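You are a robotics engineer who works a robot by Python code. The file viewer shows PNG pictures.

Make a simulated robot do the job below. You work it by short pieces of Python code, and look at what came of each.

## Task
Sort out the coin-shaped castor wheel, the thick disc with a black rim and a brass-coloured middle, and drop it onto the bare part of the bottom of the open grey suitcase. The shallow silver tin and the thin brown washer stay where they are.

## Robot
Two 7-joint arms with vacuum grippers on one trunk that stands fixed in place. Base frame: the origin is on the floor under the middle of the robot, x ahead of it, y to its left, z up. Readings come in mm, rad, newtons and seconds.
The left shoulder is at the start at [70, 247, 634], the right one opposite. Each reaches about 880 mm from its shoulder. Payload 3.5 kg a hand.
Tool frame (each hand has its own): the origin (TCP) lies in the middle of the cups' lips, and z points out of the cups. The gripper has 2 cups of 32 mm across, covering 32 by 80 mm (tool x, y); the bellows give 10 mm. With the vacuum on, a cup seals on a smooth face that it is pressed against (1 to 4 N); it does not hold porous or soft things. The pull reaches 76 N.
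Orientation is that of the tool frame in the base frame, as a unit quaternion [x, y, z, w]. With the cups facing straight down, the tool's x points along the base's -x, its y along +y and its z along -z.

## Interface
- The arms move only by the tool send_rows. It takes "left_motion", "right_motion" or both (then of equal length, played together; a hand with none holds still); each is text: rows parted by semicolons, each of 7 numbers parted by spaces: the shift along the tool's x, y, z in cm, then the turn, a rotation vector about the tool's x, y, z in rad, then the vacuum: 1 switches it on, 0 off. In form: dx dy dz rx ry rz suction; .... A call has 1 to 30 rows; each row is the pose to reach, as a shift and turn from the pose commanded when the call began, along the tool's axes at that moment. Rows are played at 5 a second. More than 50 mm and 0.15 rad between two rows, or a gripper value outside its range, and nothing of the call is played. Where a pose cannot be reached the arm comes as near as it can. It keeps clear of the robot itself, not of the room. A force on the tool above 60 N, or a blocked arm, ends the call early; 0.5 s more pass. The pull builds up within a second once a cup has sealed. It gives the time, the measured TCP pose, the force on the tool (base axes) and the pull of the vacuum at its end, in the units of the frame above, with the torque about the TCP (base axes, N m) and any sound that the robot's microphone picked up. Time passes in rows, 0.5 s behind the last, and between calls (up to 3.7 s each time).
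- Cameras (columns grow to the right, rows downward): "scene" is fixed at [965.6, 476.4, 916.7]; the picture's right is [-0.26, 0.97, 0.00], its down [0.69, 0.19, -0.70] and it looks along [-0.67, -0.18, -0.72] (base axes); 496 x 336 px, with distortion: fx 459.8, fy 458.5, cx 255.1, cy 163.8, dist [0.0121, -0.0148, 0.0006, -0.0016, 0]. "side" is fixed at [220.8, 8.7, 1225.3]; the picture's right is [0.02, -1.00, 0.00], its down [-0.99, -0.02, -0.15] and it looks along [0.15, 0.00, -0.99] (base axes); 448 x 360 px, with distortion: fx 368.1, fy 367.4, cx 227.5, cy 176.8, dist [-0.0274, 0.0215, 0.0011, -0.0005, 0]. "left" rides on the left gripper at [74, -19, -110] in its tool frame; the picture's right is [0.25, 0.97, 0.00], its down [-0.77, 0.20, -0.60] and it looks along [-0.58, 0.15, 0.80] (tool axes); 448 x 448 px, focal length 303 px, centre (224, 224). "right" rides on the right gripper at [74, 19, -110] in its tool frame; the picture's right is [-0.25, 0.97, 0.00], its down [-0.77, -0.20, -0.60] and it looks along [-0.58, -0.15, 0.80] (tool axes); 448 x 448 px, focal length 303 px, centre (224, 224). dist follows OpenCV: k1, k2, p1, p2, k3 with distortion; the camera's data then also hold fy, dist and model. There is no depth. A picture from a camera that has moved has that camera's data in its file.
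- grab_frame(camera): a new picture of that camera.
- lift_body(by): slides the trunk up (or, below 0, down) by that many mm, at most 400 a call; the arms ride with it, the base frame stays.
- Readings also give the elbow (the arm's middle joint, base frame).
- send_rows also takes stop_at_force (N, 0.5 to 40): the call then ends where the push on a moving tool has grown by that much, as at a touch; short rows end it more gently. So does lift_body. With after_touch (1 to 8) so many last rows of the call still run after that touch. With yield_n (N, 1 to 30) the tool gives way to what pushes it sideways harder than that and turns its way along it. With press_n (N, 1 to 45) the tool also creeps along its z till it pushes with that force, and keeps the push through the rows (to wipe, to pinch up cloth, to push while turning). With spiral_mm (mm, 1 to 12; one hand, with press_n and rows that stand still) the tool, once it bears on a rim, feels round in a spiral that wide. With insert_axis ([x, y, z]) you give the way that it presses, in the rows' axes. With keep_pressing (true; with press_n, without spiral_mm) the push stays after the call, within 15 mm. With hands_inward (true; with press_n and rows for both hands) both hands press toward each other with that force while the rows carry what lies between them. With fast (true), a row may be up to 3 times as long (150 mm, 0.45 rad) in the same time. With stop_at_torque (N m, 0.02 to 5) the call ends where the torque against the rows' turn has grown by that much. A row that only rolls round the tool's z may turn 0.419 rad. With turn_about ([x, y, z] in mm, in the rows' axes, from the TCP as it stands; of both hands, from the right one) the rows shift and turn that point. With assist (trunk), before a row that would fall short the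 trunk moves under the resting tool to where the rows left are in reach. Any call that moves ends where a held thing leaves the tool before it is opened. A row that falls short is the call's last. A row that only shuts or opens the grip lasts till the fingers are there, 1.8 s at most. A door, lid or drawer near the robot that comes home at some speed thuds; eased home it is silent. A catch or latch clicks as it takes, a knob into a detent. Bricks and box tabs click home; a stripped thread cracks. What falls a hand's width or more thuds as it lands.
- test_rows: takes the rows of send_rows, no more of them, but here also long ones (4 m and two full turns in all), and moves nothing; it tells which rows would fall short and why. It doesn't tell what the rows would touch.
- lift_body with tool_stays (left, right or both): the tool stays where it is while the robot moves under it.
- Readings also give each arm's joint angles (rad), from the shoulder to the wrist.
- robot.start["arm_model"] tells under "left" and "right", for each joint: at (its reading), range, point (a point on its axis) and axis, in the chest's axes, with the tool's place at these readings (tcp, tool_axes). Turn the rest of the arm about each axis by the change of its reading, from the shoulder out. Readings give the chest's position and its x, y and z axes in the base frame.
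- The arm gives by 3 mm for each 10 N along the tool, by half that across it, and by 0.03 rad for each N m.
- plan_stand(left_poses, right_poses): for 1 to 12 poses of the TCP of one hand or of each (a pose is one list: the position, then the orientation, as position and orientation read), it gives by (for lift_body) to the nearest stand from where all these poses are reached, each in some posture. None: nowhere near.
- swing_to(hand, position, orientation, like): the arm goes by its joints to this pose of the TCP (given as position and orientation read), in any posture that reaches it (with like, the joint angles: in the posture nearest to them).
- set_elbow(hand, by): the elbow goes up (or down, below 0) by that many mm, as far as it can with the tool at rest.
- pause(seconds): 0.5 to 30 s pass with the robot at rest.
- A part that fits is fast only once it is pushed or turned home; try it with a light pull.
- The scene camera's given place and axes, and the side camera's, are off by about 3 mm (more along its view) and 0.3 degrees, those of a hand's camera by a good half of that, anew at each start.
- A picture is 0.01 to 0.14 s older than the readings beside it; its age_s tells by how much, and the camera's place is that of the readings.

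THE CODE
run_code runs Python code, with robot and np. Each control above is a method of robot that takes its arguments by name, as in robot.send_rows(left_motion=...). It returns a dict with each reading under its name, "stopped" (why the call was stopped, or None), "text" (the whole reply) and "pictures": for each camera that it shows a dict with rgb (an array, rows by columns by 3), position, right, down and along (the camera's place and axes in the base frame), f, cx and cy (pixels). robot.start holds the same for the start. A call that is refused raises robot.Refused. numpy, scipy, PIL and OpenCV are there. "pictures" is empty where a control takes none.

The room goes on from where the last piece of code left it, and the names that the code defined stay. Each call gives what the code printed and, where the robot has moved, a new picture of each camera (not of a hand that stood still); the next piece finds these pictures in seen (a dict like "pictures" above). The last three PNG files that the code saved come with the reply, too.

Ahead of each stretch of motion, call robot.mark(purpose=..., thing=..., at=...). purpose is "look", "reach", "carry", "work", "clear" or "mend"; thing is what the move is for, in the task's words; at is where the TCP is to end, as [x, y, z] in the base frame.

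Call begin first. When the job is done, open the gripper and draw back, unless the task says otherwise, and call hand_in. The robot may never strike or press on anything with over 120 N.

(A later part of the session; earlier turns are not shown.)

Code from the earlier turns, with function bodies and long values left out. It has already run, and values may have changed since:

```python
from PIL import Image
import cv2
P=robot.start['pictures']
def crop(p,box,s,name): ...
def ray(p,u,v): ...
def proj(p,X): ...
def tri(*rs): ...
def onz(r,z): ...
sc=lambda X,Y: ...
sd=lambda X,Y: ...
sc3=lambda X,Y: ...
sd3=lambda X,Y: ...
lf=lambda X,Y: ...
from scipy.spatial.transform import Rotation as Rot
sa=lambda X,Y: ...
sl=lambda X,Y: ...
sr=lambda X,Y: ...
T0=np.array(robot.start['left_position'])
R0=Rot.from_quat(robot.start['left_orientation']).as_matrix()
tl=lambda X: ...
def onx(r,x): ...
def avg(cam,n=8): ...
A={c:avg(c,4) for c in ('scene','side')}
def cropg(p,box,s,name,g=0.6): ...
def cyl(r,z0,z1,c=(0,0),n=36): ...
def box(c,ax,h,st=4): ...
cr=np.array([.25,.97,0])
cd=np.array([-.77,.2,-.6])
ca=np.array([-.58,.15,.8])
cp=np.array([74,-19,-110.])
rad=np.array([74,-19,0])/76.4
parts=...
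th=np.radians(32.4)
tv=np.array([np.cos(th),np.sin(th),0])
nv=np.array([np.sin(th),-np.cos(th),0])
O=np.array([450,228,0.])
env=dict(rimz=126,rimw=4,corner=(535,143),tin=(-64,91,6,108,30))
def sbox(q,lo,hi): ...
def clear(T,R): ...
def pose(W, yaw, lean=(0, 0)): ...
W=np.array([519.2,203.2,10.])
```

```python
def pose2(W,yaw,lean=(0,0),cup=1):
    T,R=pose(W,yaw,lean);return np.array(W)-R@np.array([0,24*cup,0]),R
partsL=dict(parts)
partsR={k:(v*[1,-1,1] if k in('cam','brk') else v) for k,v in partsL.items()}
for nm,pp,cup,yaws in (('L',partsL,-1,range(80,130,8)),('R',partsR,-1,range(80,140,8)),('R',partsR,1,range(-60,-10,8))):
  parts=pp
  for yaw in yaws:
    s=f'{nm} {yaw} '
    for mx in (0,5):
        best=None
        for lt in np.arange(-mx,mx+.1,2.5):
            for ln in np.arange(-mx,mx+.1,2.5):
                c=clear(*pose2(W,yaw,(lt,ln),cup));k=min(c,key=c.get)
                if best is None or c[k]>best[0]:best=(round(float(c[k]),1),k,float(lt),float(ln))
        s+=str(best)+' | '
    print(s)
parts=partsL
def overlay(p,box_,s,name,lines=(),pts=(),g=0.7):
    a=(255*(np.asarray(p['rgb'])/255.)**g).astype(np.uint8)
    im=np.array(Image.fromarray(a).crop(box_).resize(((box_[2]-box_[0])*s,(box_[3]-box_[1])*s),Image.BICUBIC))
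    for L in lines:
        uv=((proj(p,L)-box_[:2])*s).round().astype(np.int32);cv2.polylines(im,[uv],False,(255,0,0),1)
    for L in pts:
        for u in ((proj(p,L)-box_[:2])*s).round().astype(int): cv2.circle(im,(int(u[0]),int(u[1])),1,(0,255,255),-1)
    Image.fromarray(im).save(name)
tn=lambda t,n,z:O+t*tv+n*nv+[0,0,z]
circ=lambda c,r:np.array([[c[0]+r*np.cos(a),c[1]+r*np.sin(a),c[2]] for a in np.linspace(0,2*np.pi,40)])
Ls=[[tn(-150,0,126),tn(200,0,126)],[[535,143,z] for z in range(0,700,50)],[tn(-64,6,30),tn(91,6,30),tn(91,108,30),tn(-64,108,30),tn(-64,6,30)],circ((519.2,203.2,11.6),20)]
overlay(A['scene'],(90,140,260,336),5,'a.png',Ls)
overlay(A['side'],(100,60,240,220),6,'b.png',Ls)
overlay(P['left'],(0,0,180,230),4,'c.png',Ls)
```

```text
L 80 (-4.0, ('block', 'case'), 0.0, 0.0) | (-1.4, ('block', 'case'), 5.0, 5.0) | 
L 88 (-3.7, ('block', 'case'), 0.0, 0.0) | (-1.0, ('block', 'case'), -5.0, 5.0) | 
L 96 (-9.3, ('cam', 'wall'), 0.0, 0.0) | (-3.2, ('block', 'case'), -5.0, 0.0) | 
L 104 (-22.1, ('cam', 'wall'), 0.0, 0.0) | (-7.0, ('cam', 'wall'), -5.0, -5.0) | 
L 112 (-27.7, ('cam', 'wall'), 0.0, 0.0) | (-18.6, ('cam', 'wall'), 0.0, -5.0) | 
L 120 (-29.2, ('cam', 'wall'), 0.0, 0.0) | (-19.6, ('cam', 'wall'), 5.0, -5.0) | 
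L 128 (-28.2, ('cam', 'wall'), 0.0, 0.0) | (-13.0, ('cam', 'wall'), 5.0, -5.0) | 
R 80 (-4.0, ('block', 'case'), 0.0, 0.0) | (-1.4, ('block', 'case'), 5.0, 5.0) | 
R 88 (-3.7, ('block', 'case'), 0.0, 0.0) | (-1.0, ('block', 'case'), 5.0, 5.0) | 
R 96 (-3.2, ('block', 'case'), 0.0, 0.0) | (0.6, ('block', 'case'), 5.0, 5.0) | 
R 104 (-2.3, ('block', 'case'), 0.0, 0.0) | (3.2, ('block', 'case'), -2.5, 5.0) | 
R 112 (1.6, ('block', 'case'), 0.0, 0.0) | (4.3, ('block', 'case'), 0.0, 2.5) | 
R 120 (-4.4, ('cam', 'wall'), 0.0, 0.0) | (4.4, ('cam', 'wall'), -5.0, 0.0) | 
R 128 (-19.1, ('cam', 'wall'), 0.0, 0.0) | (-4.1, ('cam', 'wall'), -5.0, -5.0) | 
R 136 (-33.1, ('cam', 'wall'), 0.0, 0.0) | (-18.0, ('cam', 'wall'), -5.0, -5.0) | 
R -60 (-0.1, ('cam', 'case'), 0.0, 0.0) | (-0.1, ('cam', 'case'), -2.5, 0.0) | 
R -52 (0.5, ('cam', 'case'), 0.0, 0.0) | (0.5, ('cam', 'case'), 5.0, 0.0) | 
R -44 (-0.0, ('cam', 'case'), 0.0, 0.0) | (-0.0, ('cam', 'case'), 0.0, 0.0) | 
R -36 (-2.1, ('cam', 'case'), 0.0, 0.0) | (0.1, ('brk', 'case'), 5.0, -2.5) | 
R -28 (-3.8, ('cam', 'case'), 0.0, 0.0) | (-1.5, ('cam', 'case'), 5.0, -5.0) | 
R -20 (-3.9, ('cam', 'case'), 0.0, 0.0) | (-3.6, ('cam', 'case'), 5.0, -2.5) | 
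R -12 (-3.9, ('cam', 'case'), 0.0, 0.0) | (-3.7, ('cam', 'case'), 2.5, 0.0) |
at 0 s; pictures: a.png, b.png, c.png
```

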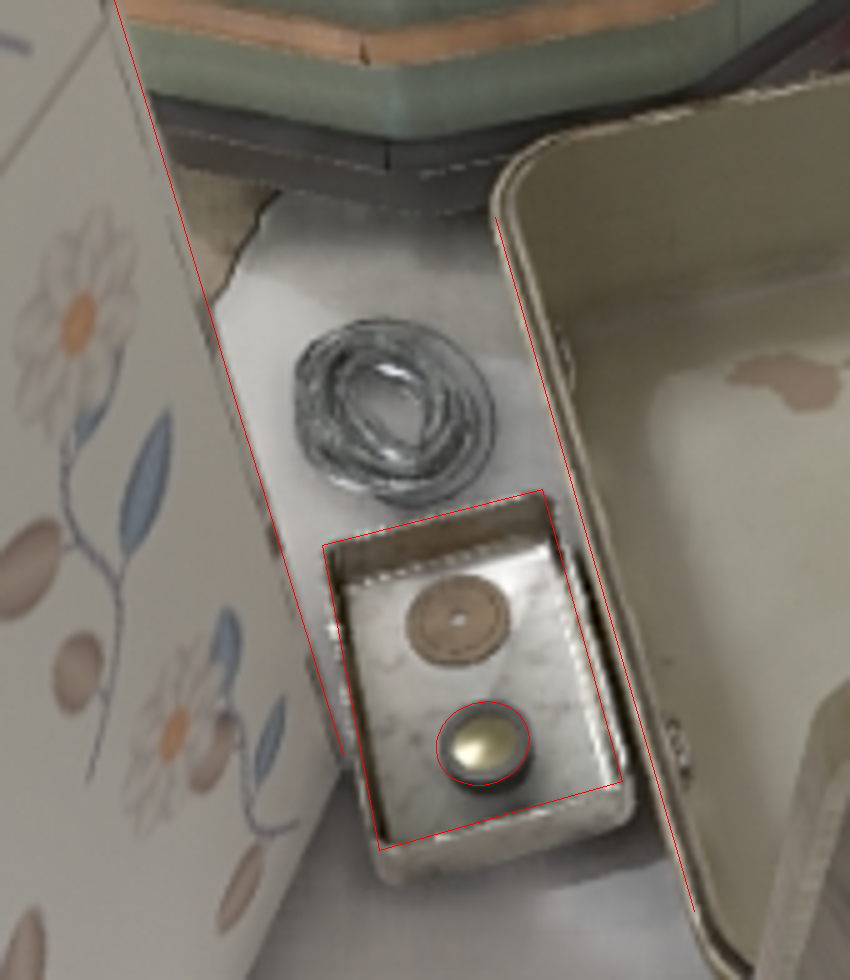

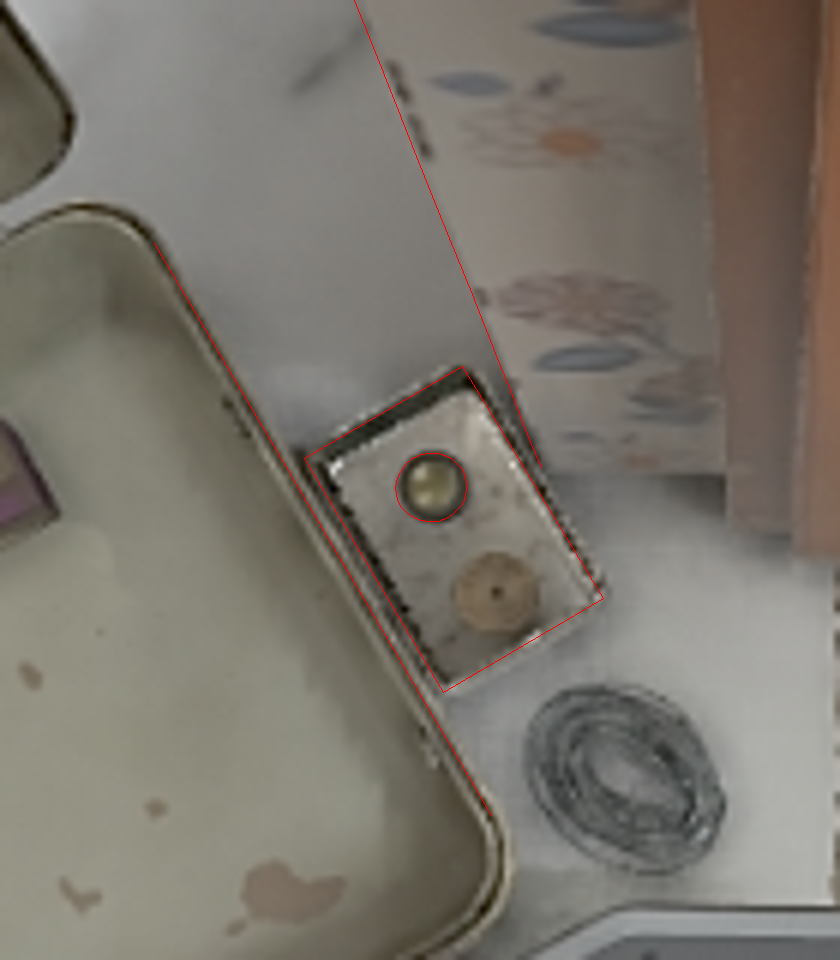

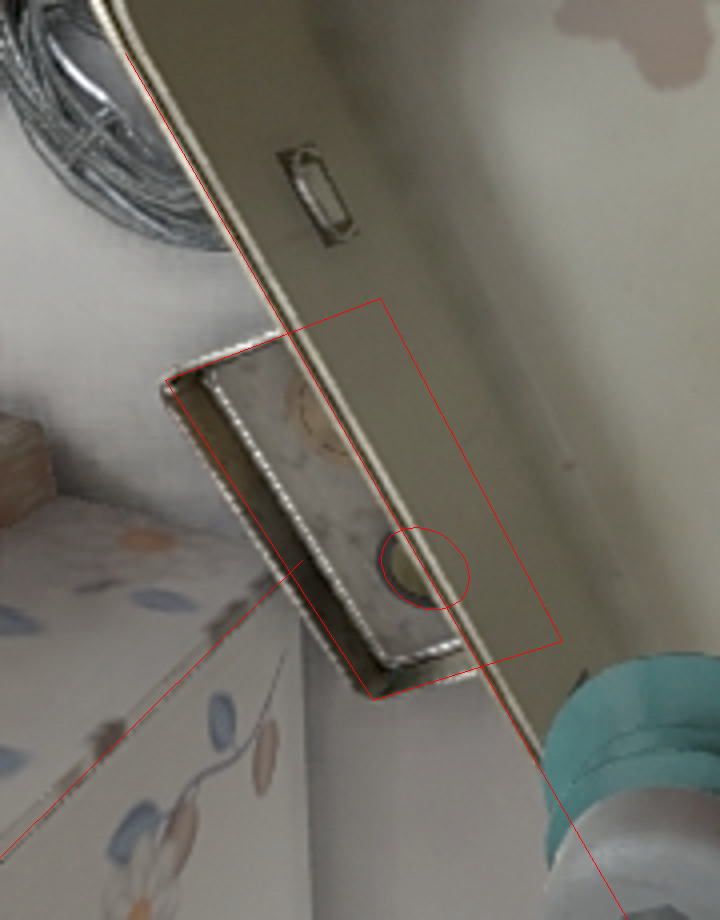

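```python
Tc=T0.astype(float).copy();Rc=R0.copy()
def rows(poses,vac):
    out=[]
    for i,(T,R) in enumerate(poses):
        d=Rc.T@(T-Tc)/10; r=Rot.from_matrix(Rc.T@R).as_rotvec()
        v=vac[i] if hasattr(vac,'__len__') else vac
        out.append(' '.join(f'{x:.4f}' for x in [*d,*r])+f' {v}')
    return '; '.join(out)
def ease(n): 
    s=np.arange(1,n+1)/n; return s*s*(3-2*s)
def bez(pts,R1,n):
    from math import comb
    pts=[Tc]+[np.array(p,float) for p in pts];m=len(pts)-1
    rv=Rot.from_matrix(Rc.T@R1).as_rotvec()
    return [(sum(comb(m,k)*s**k*(1-s)**(m-k)*pts[k] for k in range(m+1)),Rc@Rot.from_rotvec(rv*s).as_matrix()) for s in ease(n)]
print('wrist cap',tl(onz(sl(172,268),T0[2]+190)))
Tg,Rg=pose(W,-85,(0,3))
print(Tg,sorted([(round(float(v),1),k) for k,v in clear(Tg,Rg).items()])[:8])
Th=Tg+[-3,4,150]
ps=bez([Th+[-25,28,130],Th],Rg,17)
print(min(min(clear(*p).values()) for p in ps))
print(robot.test_rows(left_motion=rows(ps+[(Tg,Rg)],0)))
```

```text
wrist cap [ -16.1  -30.7 -190. ]
[495.29943779 201.095482    10.5780399 ] [(4.0, ('brk', 'case')), (5.8, ('cam', 'case')), (10.4, ('wrist', 'wall')), (10.7, ('knob', 'case')), (12.0, ('cup2', 'tin')), (13.6, ('flange', 'case')), (16.0, ('cup2', 'case')), (19.6, ('block', 'wall'))]
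15.398740080192802
{'stopped': None, 'text': 'every row is in reach', 'every row is in reach': '', 'pictures': {}}
at 0 s; pictures: scene, side
```

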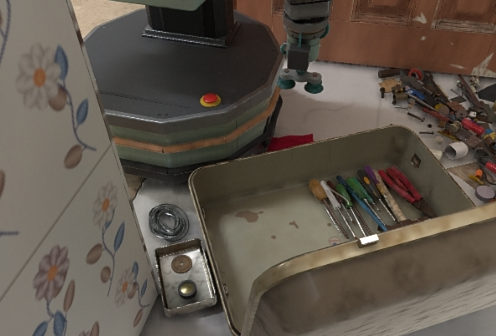

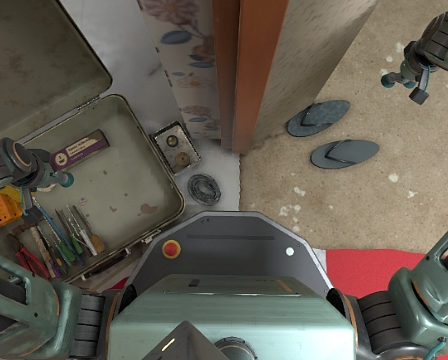

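```python
def go(ps,vac,**kw):
    global Tc,Rc,last
    last=robot.send_rows(left_motion=rows(ps,vac),**kw)
    print(last['text'])
    if last['stopped'] is None: Tc,Rc=ps[-1][0].copy(),ps[-1][1].copy()
    else: Tc=np.array(last['left_position'],float);Rc=Rot.from_quat(last['left_orientation']).as_matrix()
    return last
robot.mark(purpose='reach',thing='castor wheel',at=Th.round(1).tolist())
r1=go(ps,0)
```

```text
clock: 3.9
left_position: [491.4, 205.8, 162.1]
left_orientation: [0.675, 0.737, 0.008, -0.024]
left_contact_force: [0.6, -0.4, 0.3]
left_ft_torque: [0.01, -0.01, -0.02]
left_pull: 0.1
left_joint angles: [1.782, -0.199, -0.077, 1.656, -0.079, -0.155, -1.293]
left_elbow: [420.7, 179.2, 677.6]
right_position: [565.8, -373.1, 437.7]
right_orientation: [0.0, 1.0, 0.0, 0.0]
right_contact_force: [-0.3, -0.2, -0.9]
right_ft_torque: [0.03, -0.03, -0.01]
right_pull: 0.0
right_joint angles: [2.363, 0.414, 0.173, 1.641, 0.531, -0.651, -0.513]
right_elbow: [319.7, -383.5, 845.9]
left joints allow a turn about the tool's z of: [1.92, -4.887]
trunk travel left (down, up): [-129.0, 711.0]
chest position: [-0.1, -0.6, 633.5]
chest axes: [[1.0, 0.0, -0.0001], [0.0, 1.0, 0.0001], [0.0001, -0.0001, 1.0]]
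at 4 s; pictures: scene, left, side
```

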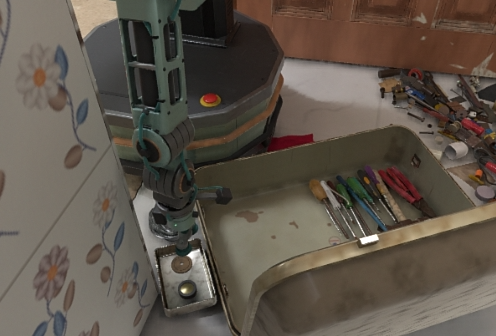

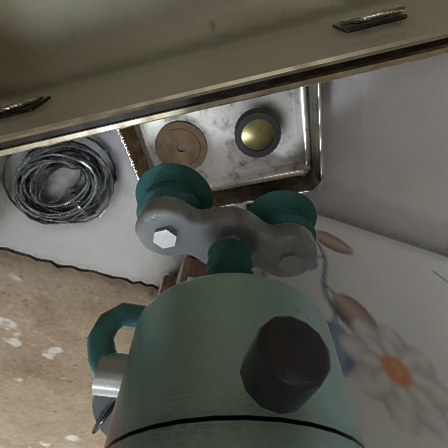

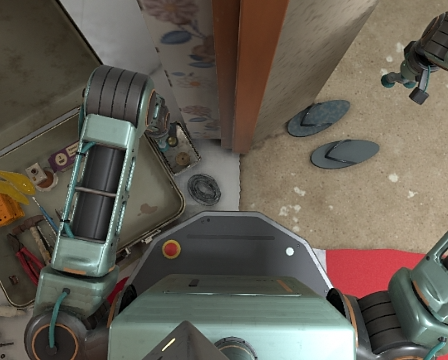

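```python
B={c:avg(c,4) for c in ('scene','left','side')}
print({k:v for k,v in B['left'].items() if k!='rgb'})
T1=np.array(r1['left_position']);R1=Rot.from_quat(r1['left_orientation']).as_matrix()
print(Tc,T1,Rot.from_matrix(R1@Rc.T).as_rotvec())
cropg(B['left'],(140,80,300,240),6,'a.png',0.7)
overlay(B['left'],(0,0,448,300),3,'b.png',Ls[:1]+[[[535,143,z] for z in range(0,200,50)]]+Ls[2:])
cropg(B['scene'],(120,150,250,270),8,'c.png',0.6)
```

```text
{'position': array([466.7, 271.9, 275. ]), 'right': array([ 0.9411,  0.3379, -0.0088]), 'down': array([ 0.2839, -0.776 ,  0.5632]), 'along': array([ 0.1835, -0.5326, -0.8262]), 'f': 302.7, 'cx': 224.0, 'cy': 224.0, 'age_s': 0.014}
[492.29943779 205.095482   160.5780399 ] [491.4 205.8 162.1] [ 3.93820984e-05 -3.47619153e-03  4.18462363e-04]
at 4 s; pictures: a.png, b.png, c.png
```

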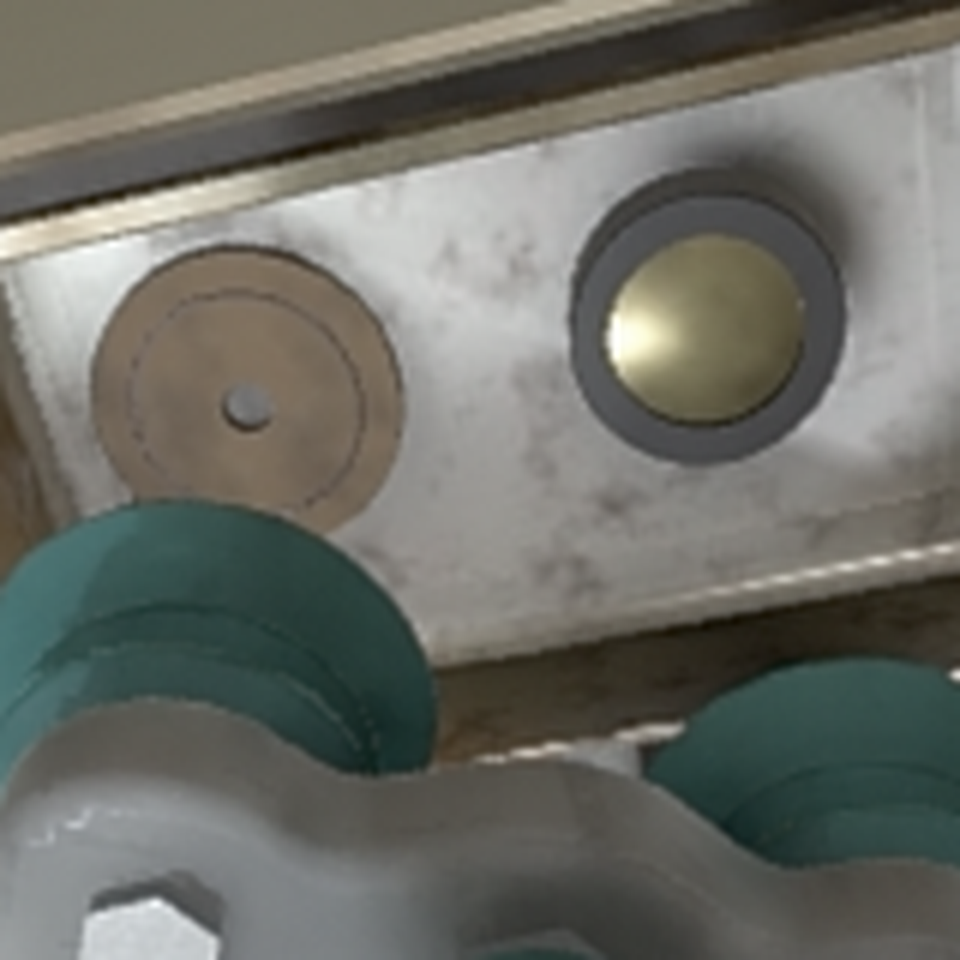

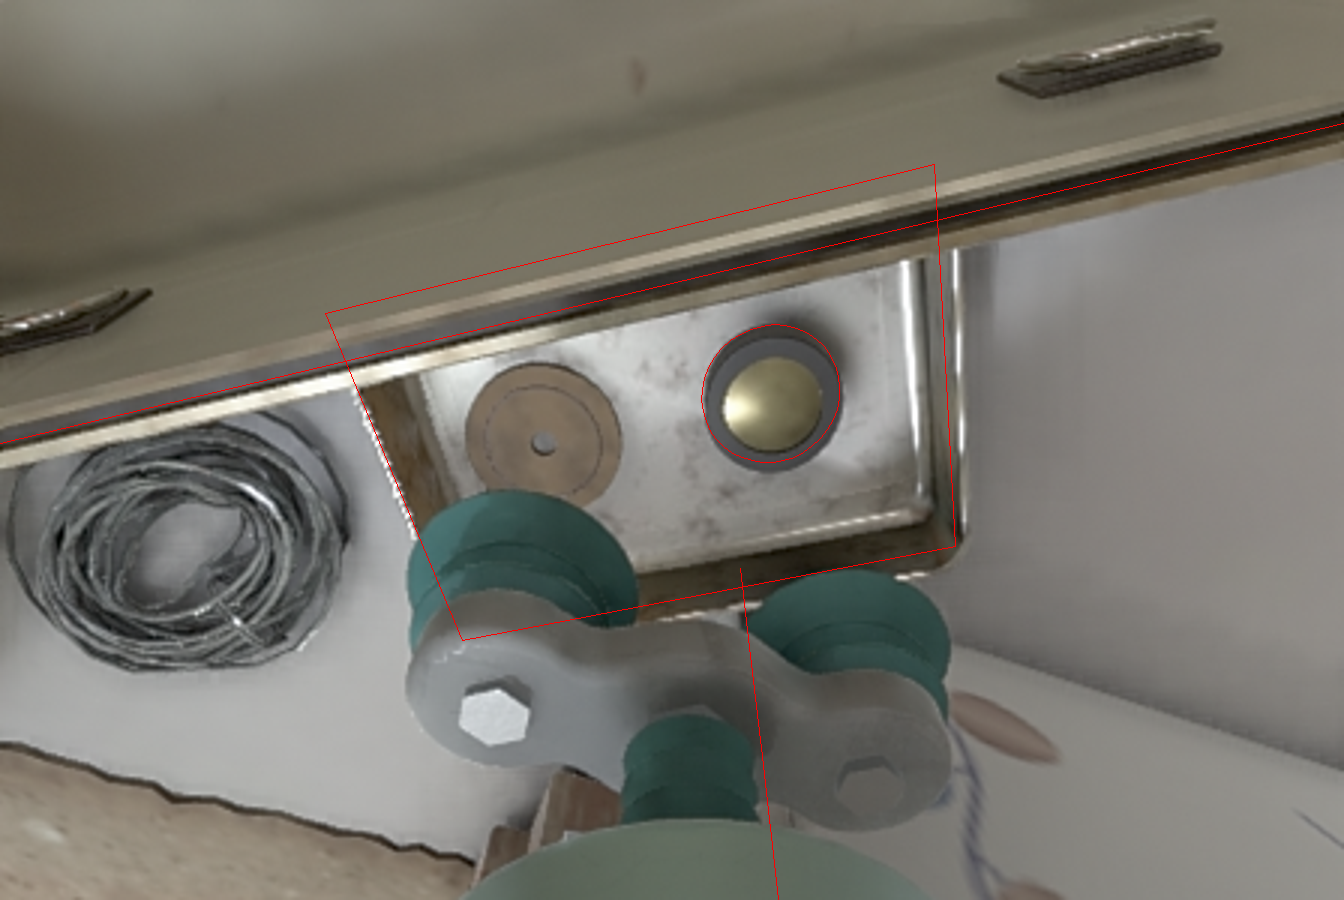

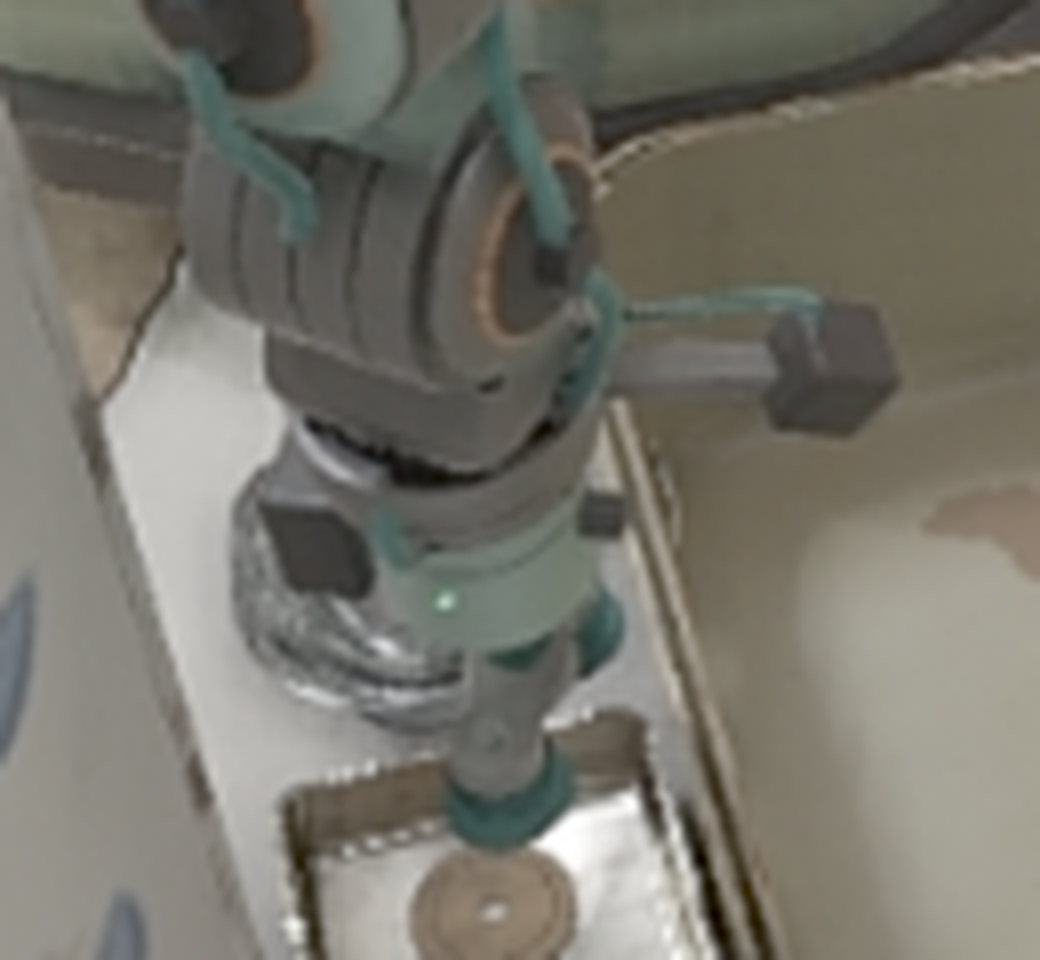

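```python
l2=lambda X,Y: ray(B['left'],140+X/6,80+Y/6)
print('wheel',tri(sc(401,688),sd(338,327),l2(708,329)),tri(sc(401,688),l2(708,329)),tri(sd(338,327),l2(708,329)))
print('washer',tri(sc(362,517),sd(422,469),l2(247,407)))
for z in (10,13,16): print(z,onz(l2(708,329),z),np.linalg.norm(onz(l2(570,329),z)-onz(l2(846,329),z)))
cups=lambda T,R:[T+circ((0,s*24,0),16)@R.T for s in (1,-1)]
overlay(B['left'],(120,140,340,290),5,'a.png',cups(T1,R1))
def edges(c,ax,h):
    import itertools
    ax=np.array(ax,float);E=[]
    for i in range(3):
        for s in itertools.product((-1,1),repeat=2):
            a=list(s);a.insert(i,-1);b=list(s);b.insert(i,1)
            E.append(np.array(c)+(np.array([a,b])*h)@ax)
    return E
E=edges(cp-ca*12,(cr,cd,ca),(14,14,13))+edges(rad*52+[0,0,-120.5],(rad,cr,(0,0,1)),(20,7,3.5))
overlay(B['scene'],(140,170,240,265),10,'b.png',cups(T1,R1)+[T1+e@R1.T for e in E],g=.6)
cropg(P['left'],(20,40,140,180),7,'c.png',.7)
```

```text
wheel (array([519.8, 202.8,  13.2]), [np.float64(2.5), np.float64(1.3), np.float64(1.4)]) (array([520.2, 204.2,  15.8]), [np.float64(1.7), np.float64(1.7)]) (array([520.5, 201.6,  12.3]), [np.float64(0.6), np.float64(0.6)])
washer (array([460.6, 165.7,   4.6]), [np.float64(2.5), np.float64(1.1), np.float64(1.5)])
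10 [521.6 200.9  10. ] 40.52221612893354
13 [520.9 201.7  13. ] 40.078048854703425
16 [520.3 202.5  16. ] 39.53985331282855
at 4 s; pictures: a.png, b.png, c.png
```

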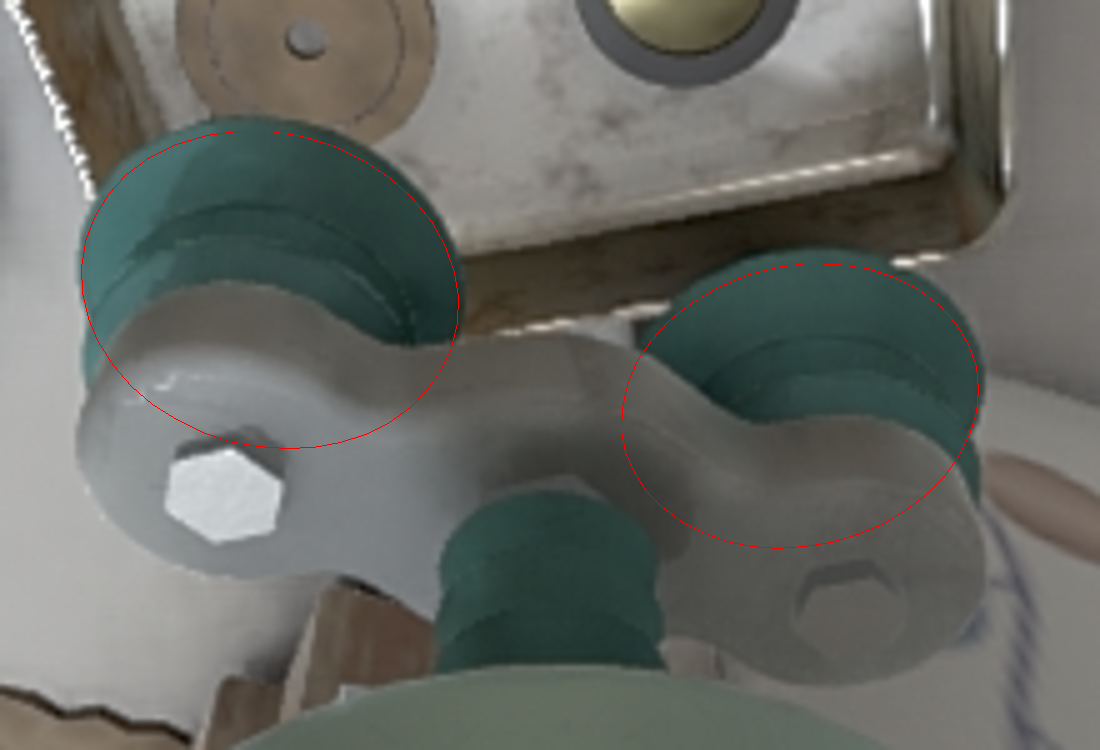

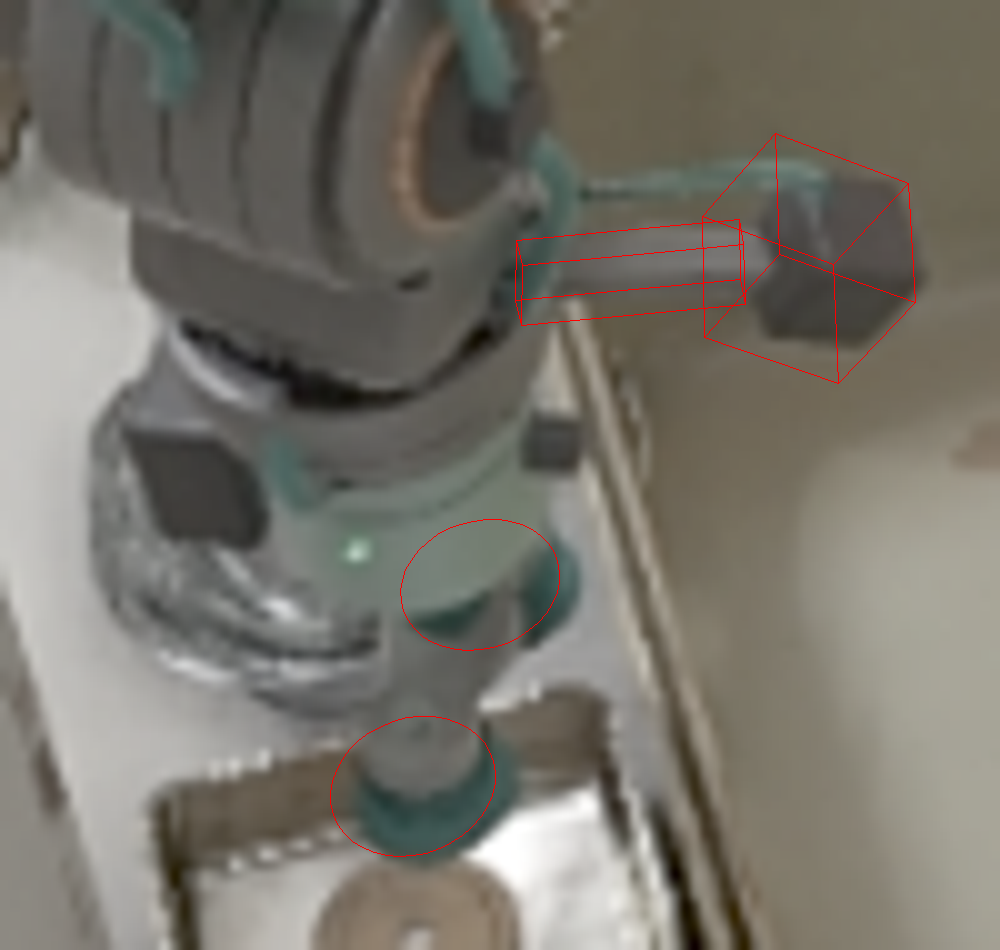

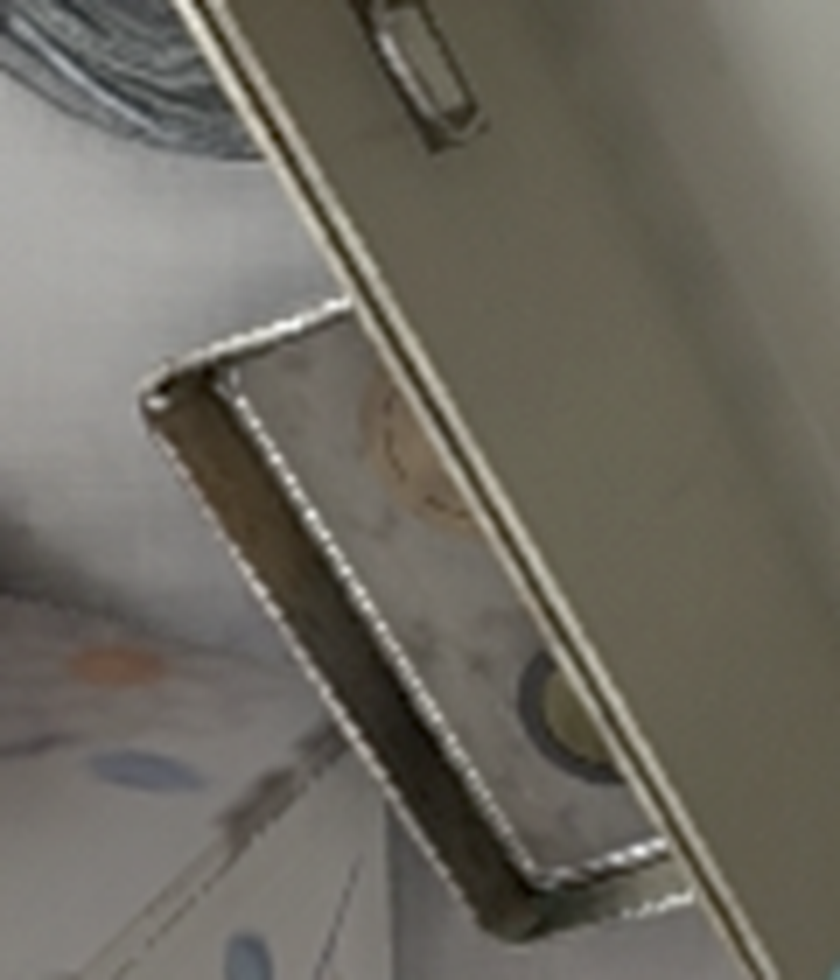

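```python
W=np.array([520.7,200.7,14.]);env['rimz']=124
parts['cam']=box(cp-ca*12,(cr,cd,ca),(12,11,10))
Tg,Rg=pose(W,-85,(0,2))
print(Tg,sorted([(round(float(v),1),k) for k,v in clear(Tg-[0,0,3],Rg).items()])[:6])
Ta=Tg+[0.5,-0.4,14]
ps=bez([Ta+[0,0,60],Ta],Rg,11)
print(min(min(clear(*p).values()) for p in ps))
robot.mark(purpose='reach',thing='castor wheel',at=Tg.round(1).tolist())
r2=go(ps,0)
C={c:avg(c,3) for c in ('scene','left')}
T2=np.array(r2['left_position']);R2=Rot.from_quat(r2['left_orientation']).as_matrix()
overlay(C['left'],(120,120,360,290),4,'a.png',cups(T2,R2)+[circ(W,20)])
cropg(C['scene'],(110,170,270,330),6,'b.png',0.6)
```

```text
[496.79493239 198.60258137  14.38545778] [(6.1, ('brk', 'case')), (10.0, ('cam', 'case')), (11.5, ('wrist', 'wall')), (12.2, ('knob', 'case')), (14.6, ('flange', 'case')), (14.9, ('cup2', 'tin'))]
10.421039942165121
clock: 6.4
left_position: [497.4, 197.7, 29.0]
left_orientation: [0.674, 0.738, 0.004, -0.016]
left_contact_force: [-0.4, -0.1, 0.9]
left_ft_torque: [0.03, 0.01, 0.01]
left_pull: 0.1
left_joint angles: [1.396, -0.173, -0.108, 1.23, -0.052, -0.192, -1.283]
left_elbow: [410.4, 188.9, 542.3]
right_position: [565.8, -373.1, 437.7]
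right_orientation: [0.0, 1.0, 0.0, 0.0]
right_contact_force: [-0.5, 0.7, -0.6]
right_ft_torque: [0.0, 0.01, -0.02]
right_pull: 0.0
right_joint angles: [2.363, 0.414, 0.173, 1.641, 0.531, -0.651, -0.513]
right_elbow: [319.7, -383.5, 845.9]
left joints allow a turn about the tool's z of: [2.094, -6.109]
trunk travel left (down, up): [-129.0, 711.0]
chest position: [-0.1, -0.5, 633.5]
chest axes: [[1.0, 0.0, -0.0002], [0.0, 1.0, 0.0001], [0.0002, -0.0001, 1.0]]
at 6 s; pictures: scene, left, side, a.png, b.png
```

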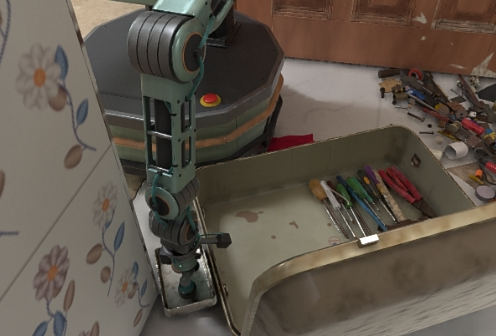

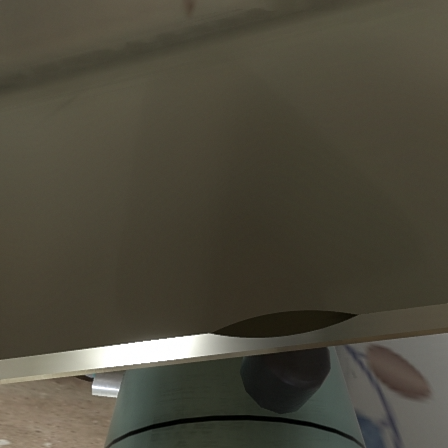

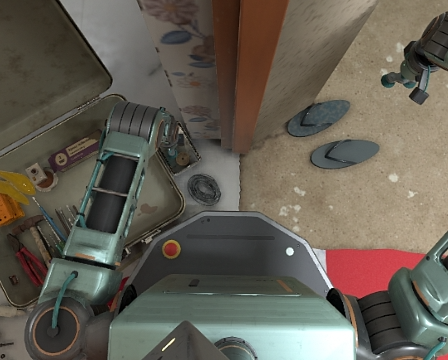

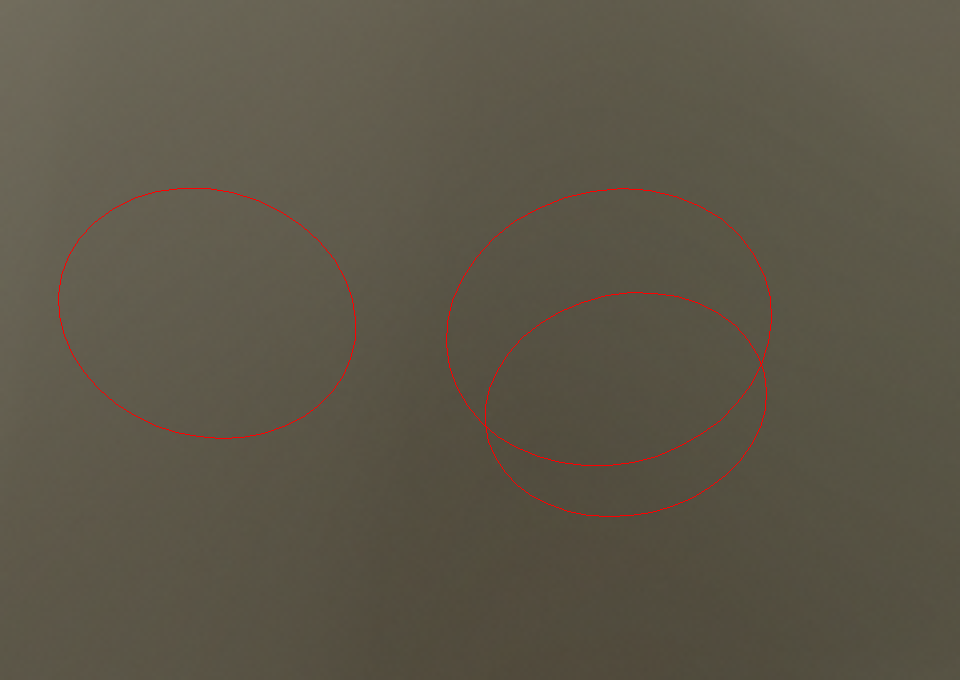

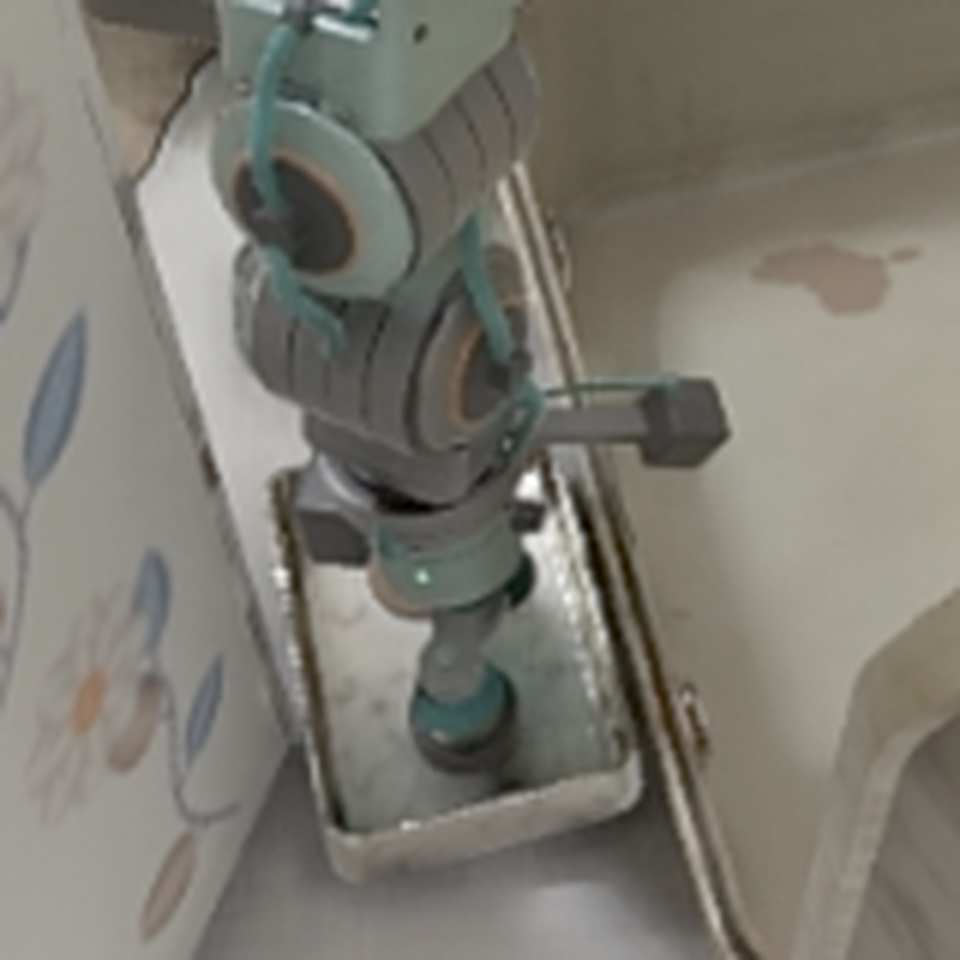

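```python
c1=T2+R2@[0,24,0]
print(c1,proj(C['scene'],[c1,W]))
overlay(C['scene'],(165,260,210,305),20,'a.png',cups(T2,R2),g=.5)
overlay(A['scene'],(165,260,210,305),20,'b.png',[circ(W,20)],g=.5)
for z in (118,122,126):
    print(z,[round(float((onz(r,z)-O)@nv),1) for r in (ray(C['left'],100,346),ray(C['left'],100,372),l2(480,45),l2(480,148))])
C['side']=avg('side',3)
overlay(C['side'],(150,115,205,175),16,'c.png',cups(T2,R2)+[circ(W,20)],g=.5)
```

```text
[521.29815771 199.87635049  28.62376   ] [[183.79909308 284.99940103]
 [185.00189388 288.27548997]]
118 [12.3, 18.6, -1.8, 5.9]
122 [6.9, 12.0, -2.5, 4.9]
126 [1.3, 5.5, -3.2, 4.2]
at 6 s; pictures: a.png, b.png, c.png
```

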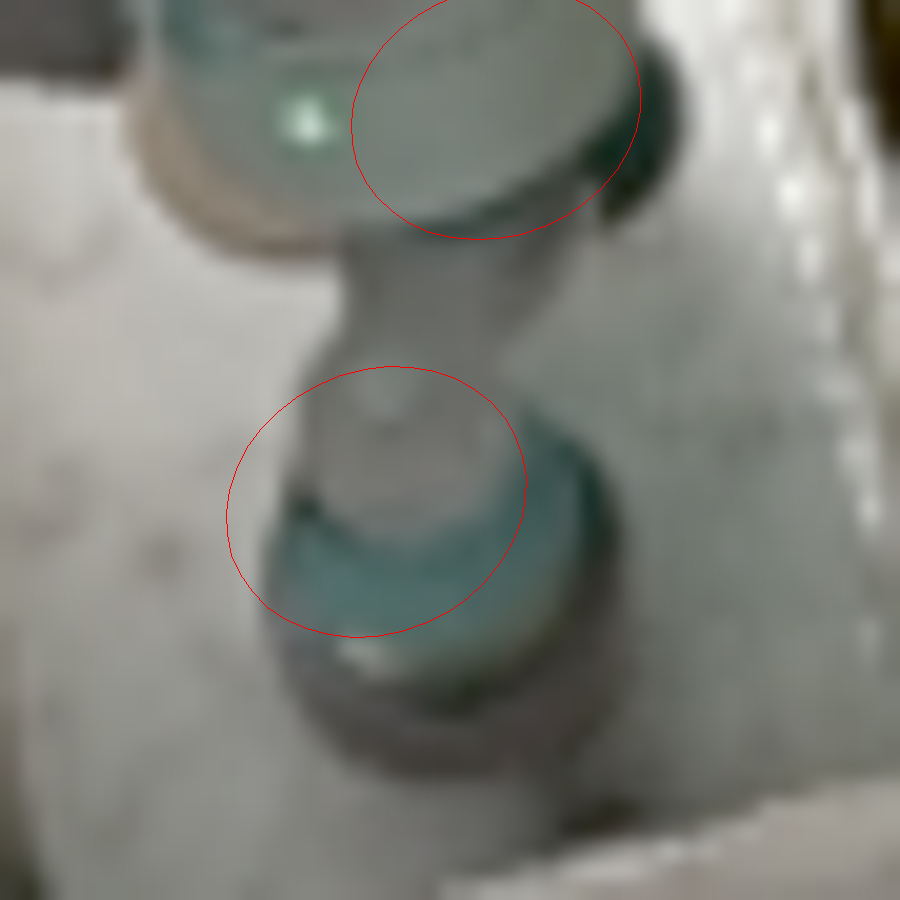

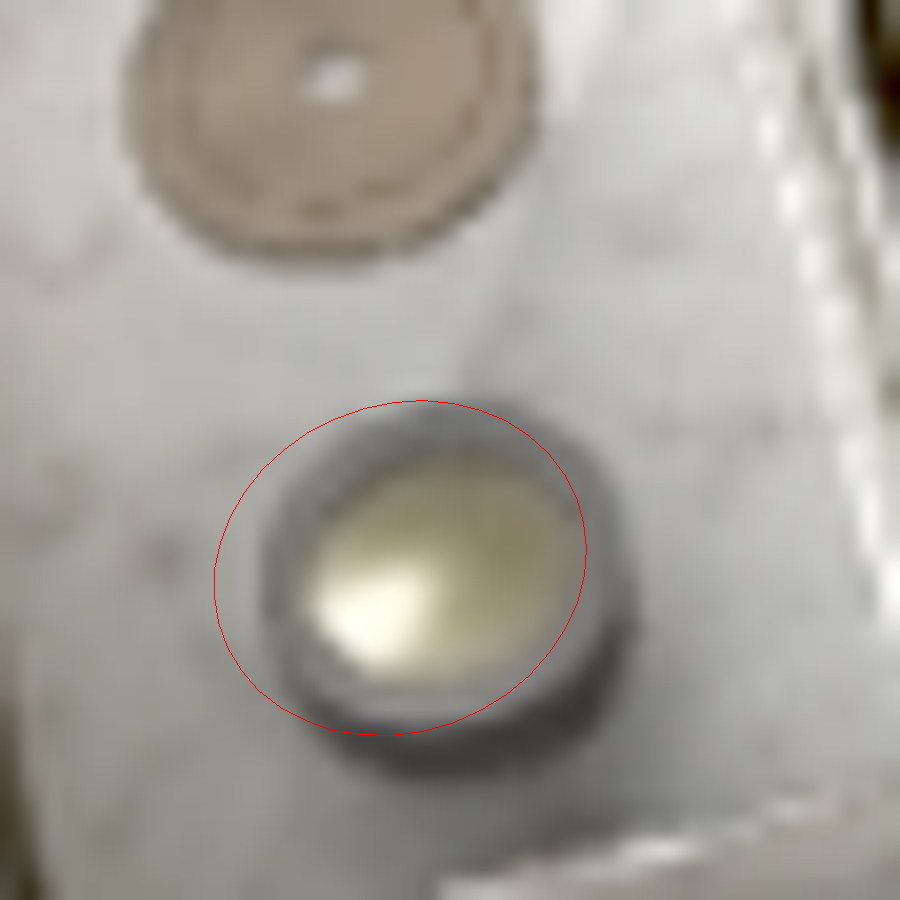

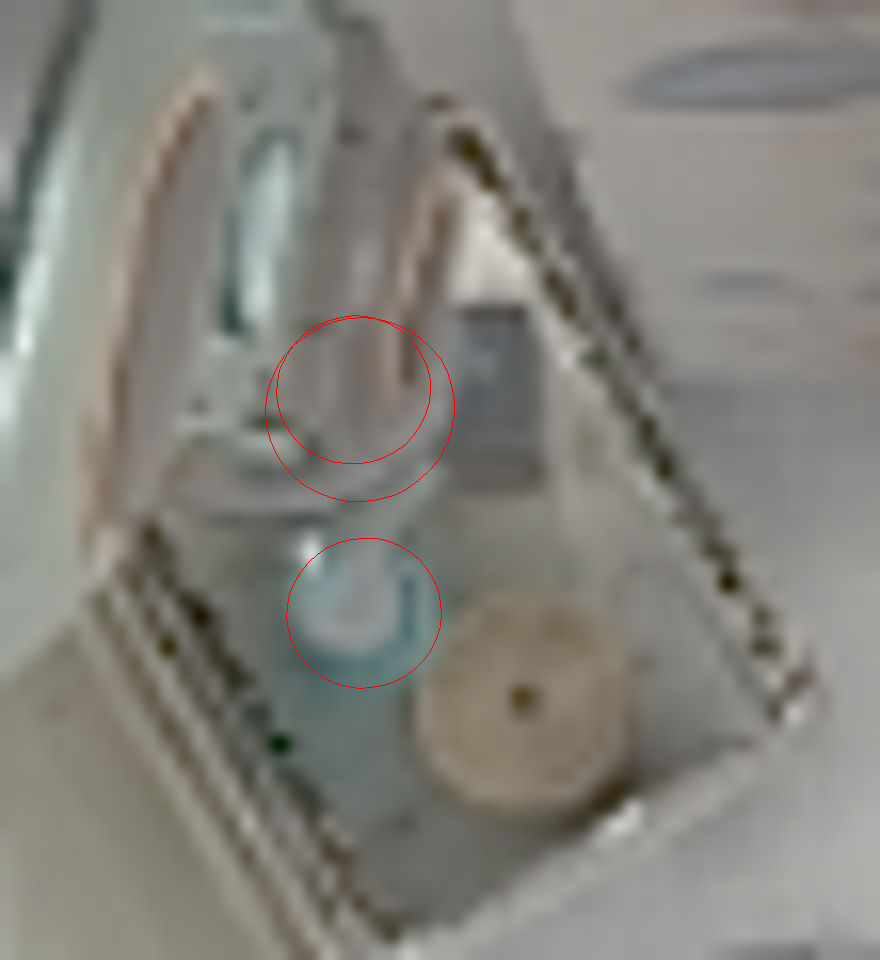

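```python
W=np.array([519.7,200.7,14.])
Tg,Rg=pose(W,-85,(0,2))
zs=[25,21.5,19,17.3,16,14.8,13.6,12.4,11.3,10.3]
ps=[(np.array([*(Tc[:2]+(Tg[:2]-Tc[:2])*min(1,(i+1)/3)),z]),Rg) for i,z in enumerate(zs)]
robot.mark(purpose='reach',thing='castor wheel',at=Tg.round(1).tolist())
r3=go(ps,[0,0]+[1]*8,stop_at_force=3.5)
```

```text
clock: 7.9
left_position: [496.8, 198.5, 18.9]
left_orientation: [0.674, 0.739, 0.015, -0.009]
left_contact_force: [-1.3, 0.3, -0.3]
left_ft_torque: [0.08, -0.82, 0.03]
left_pull: 38.0
left_joint angles: [1.368, -0.175, -0.112, 1.213, -0.044, -0.157, -1.278]
left_elbow: [406.7, 187.1, 533.4]
right_position: [565.8, -373.1, 437.6]
right_orientation: [0.0, 1.0, 0.0, 0.0]
right_contact_force: [-0.2, 0.2, 0.7]
right_ft_torque: [0.02, 0.0, 0.01]
right_pull: 0.0
right_joint angles: [2.363, 0.414, 0.173, 1.641, 0.531, -0.651, -0.513]
right_elbow: [319.7, -383.5, 845.9]
left joints allow a turn about the tool's z of: [1.745, -6.109]
trunk travel left (down, up): [-129.0, 711.0]
chest position: [-0.1, -0.6, 633.4]
chest axes: [[1.0, 0.0, -0.0002], [0.0, 1.0, 0.0001], [0.0002, -0.0001, 1.0]]
stopped in row 5 (left hand): the force on the tool changed by as much as was asked; the commanded pose now lies on the row's line, as far along as the tool got
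at 8 s; pictures: scene, left, side
```

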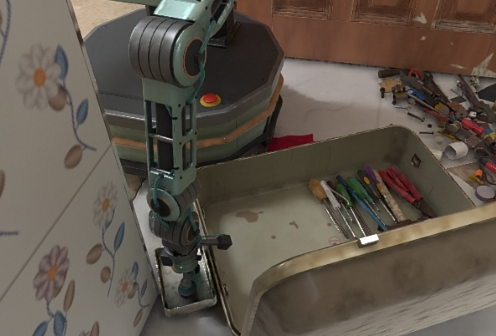

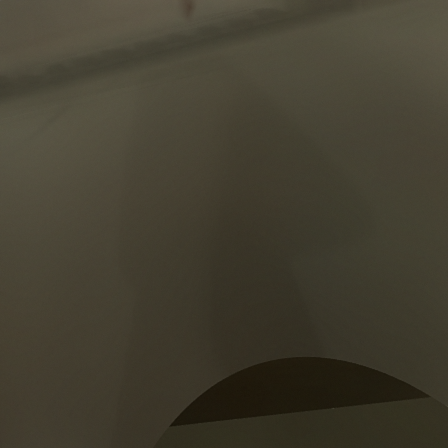

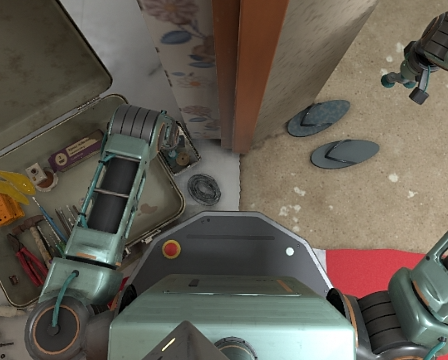

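```python
Rc=Rg.copy();Tc=np.array([Tg[0],Tg[1],18.7])
D={c:avg(c,3) for c in ('scene','side')}
def pair(ps_,box_,s,name,g=.55):
    ims=[]
    for p in ps_:
        a=(255*(np.asarray(p['rgb'])/255.)**g).astype(np.uint8)
        ims.append(np.array(Image.fromarray(a).crop(box_).resize(((box_[2]-box_[0])*s,(box_[3]-box_[1])*s),Image.BICUBIC)))
    Image.fromarray(np.hstack(ims)).save(name)
pair([C['scene'],D['scene']],(145,225,235,325),8,'a.png')
pair([C['side'],D['side']],(145,110,210,185),10,'b.png')
print(robot.grab_frame(camera='scene')['text'])
```

```text
taken
at 8 s; pictures: a.png, b.png
```

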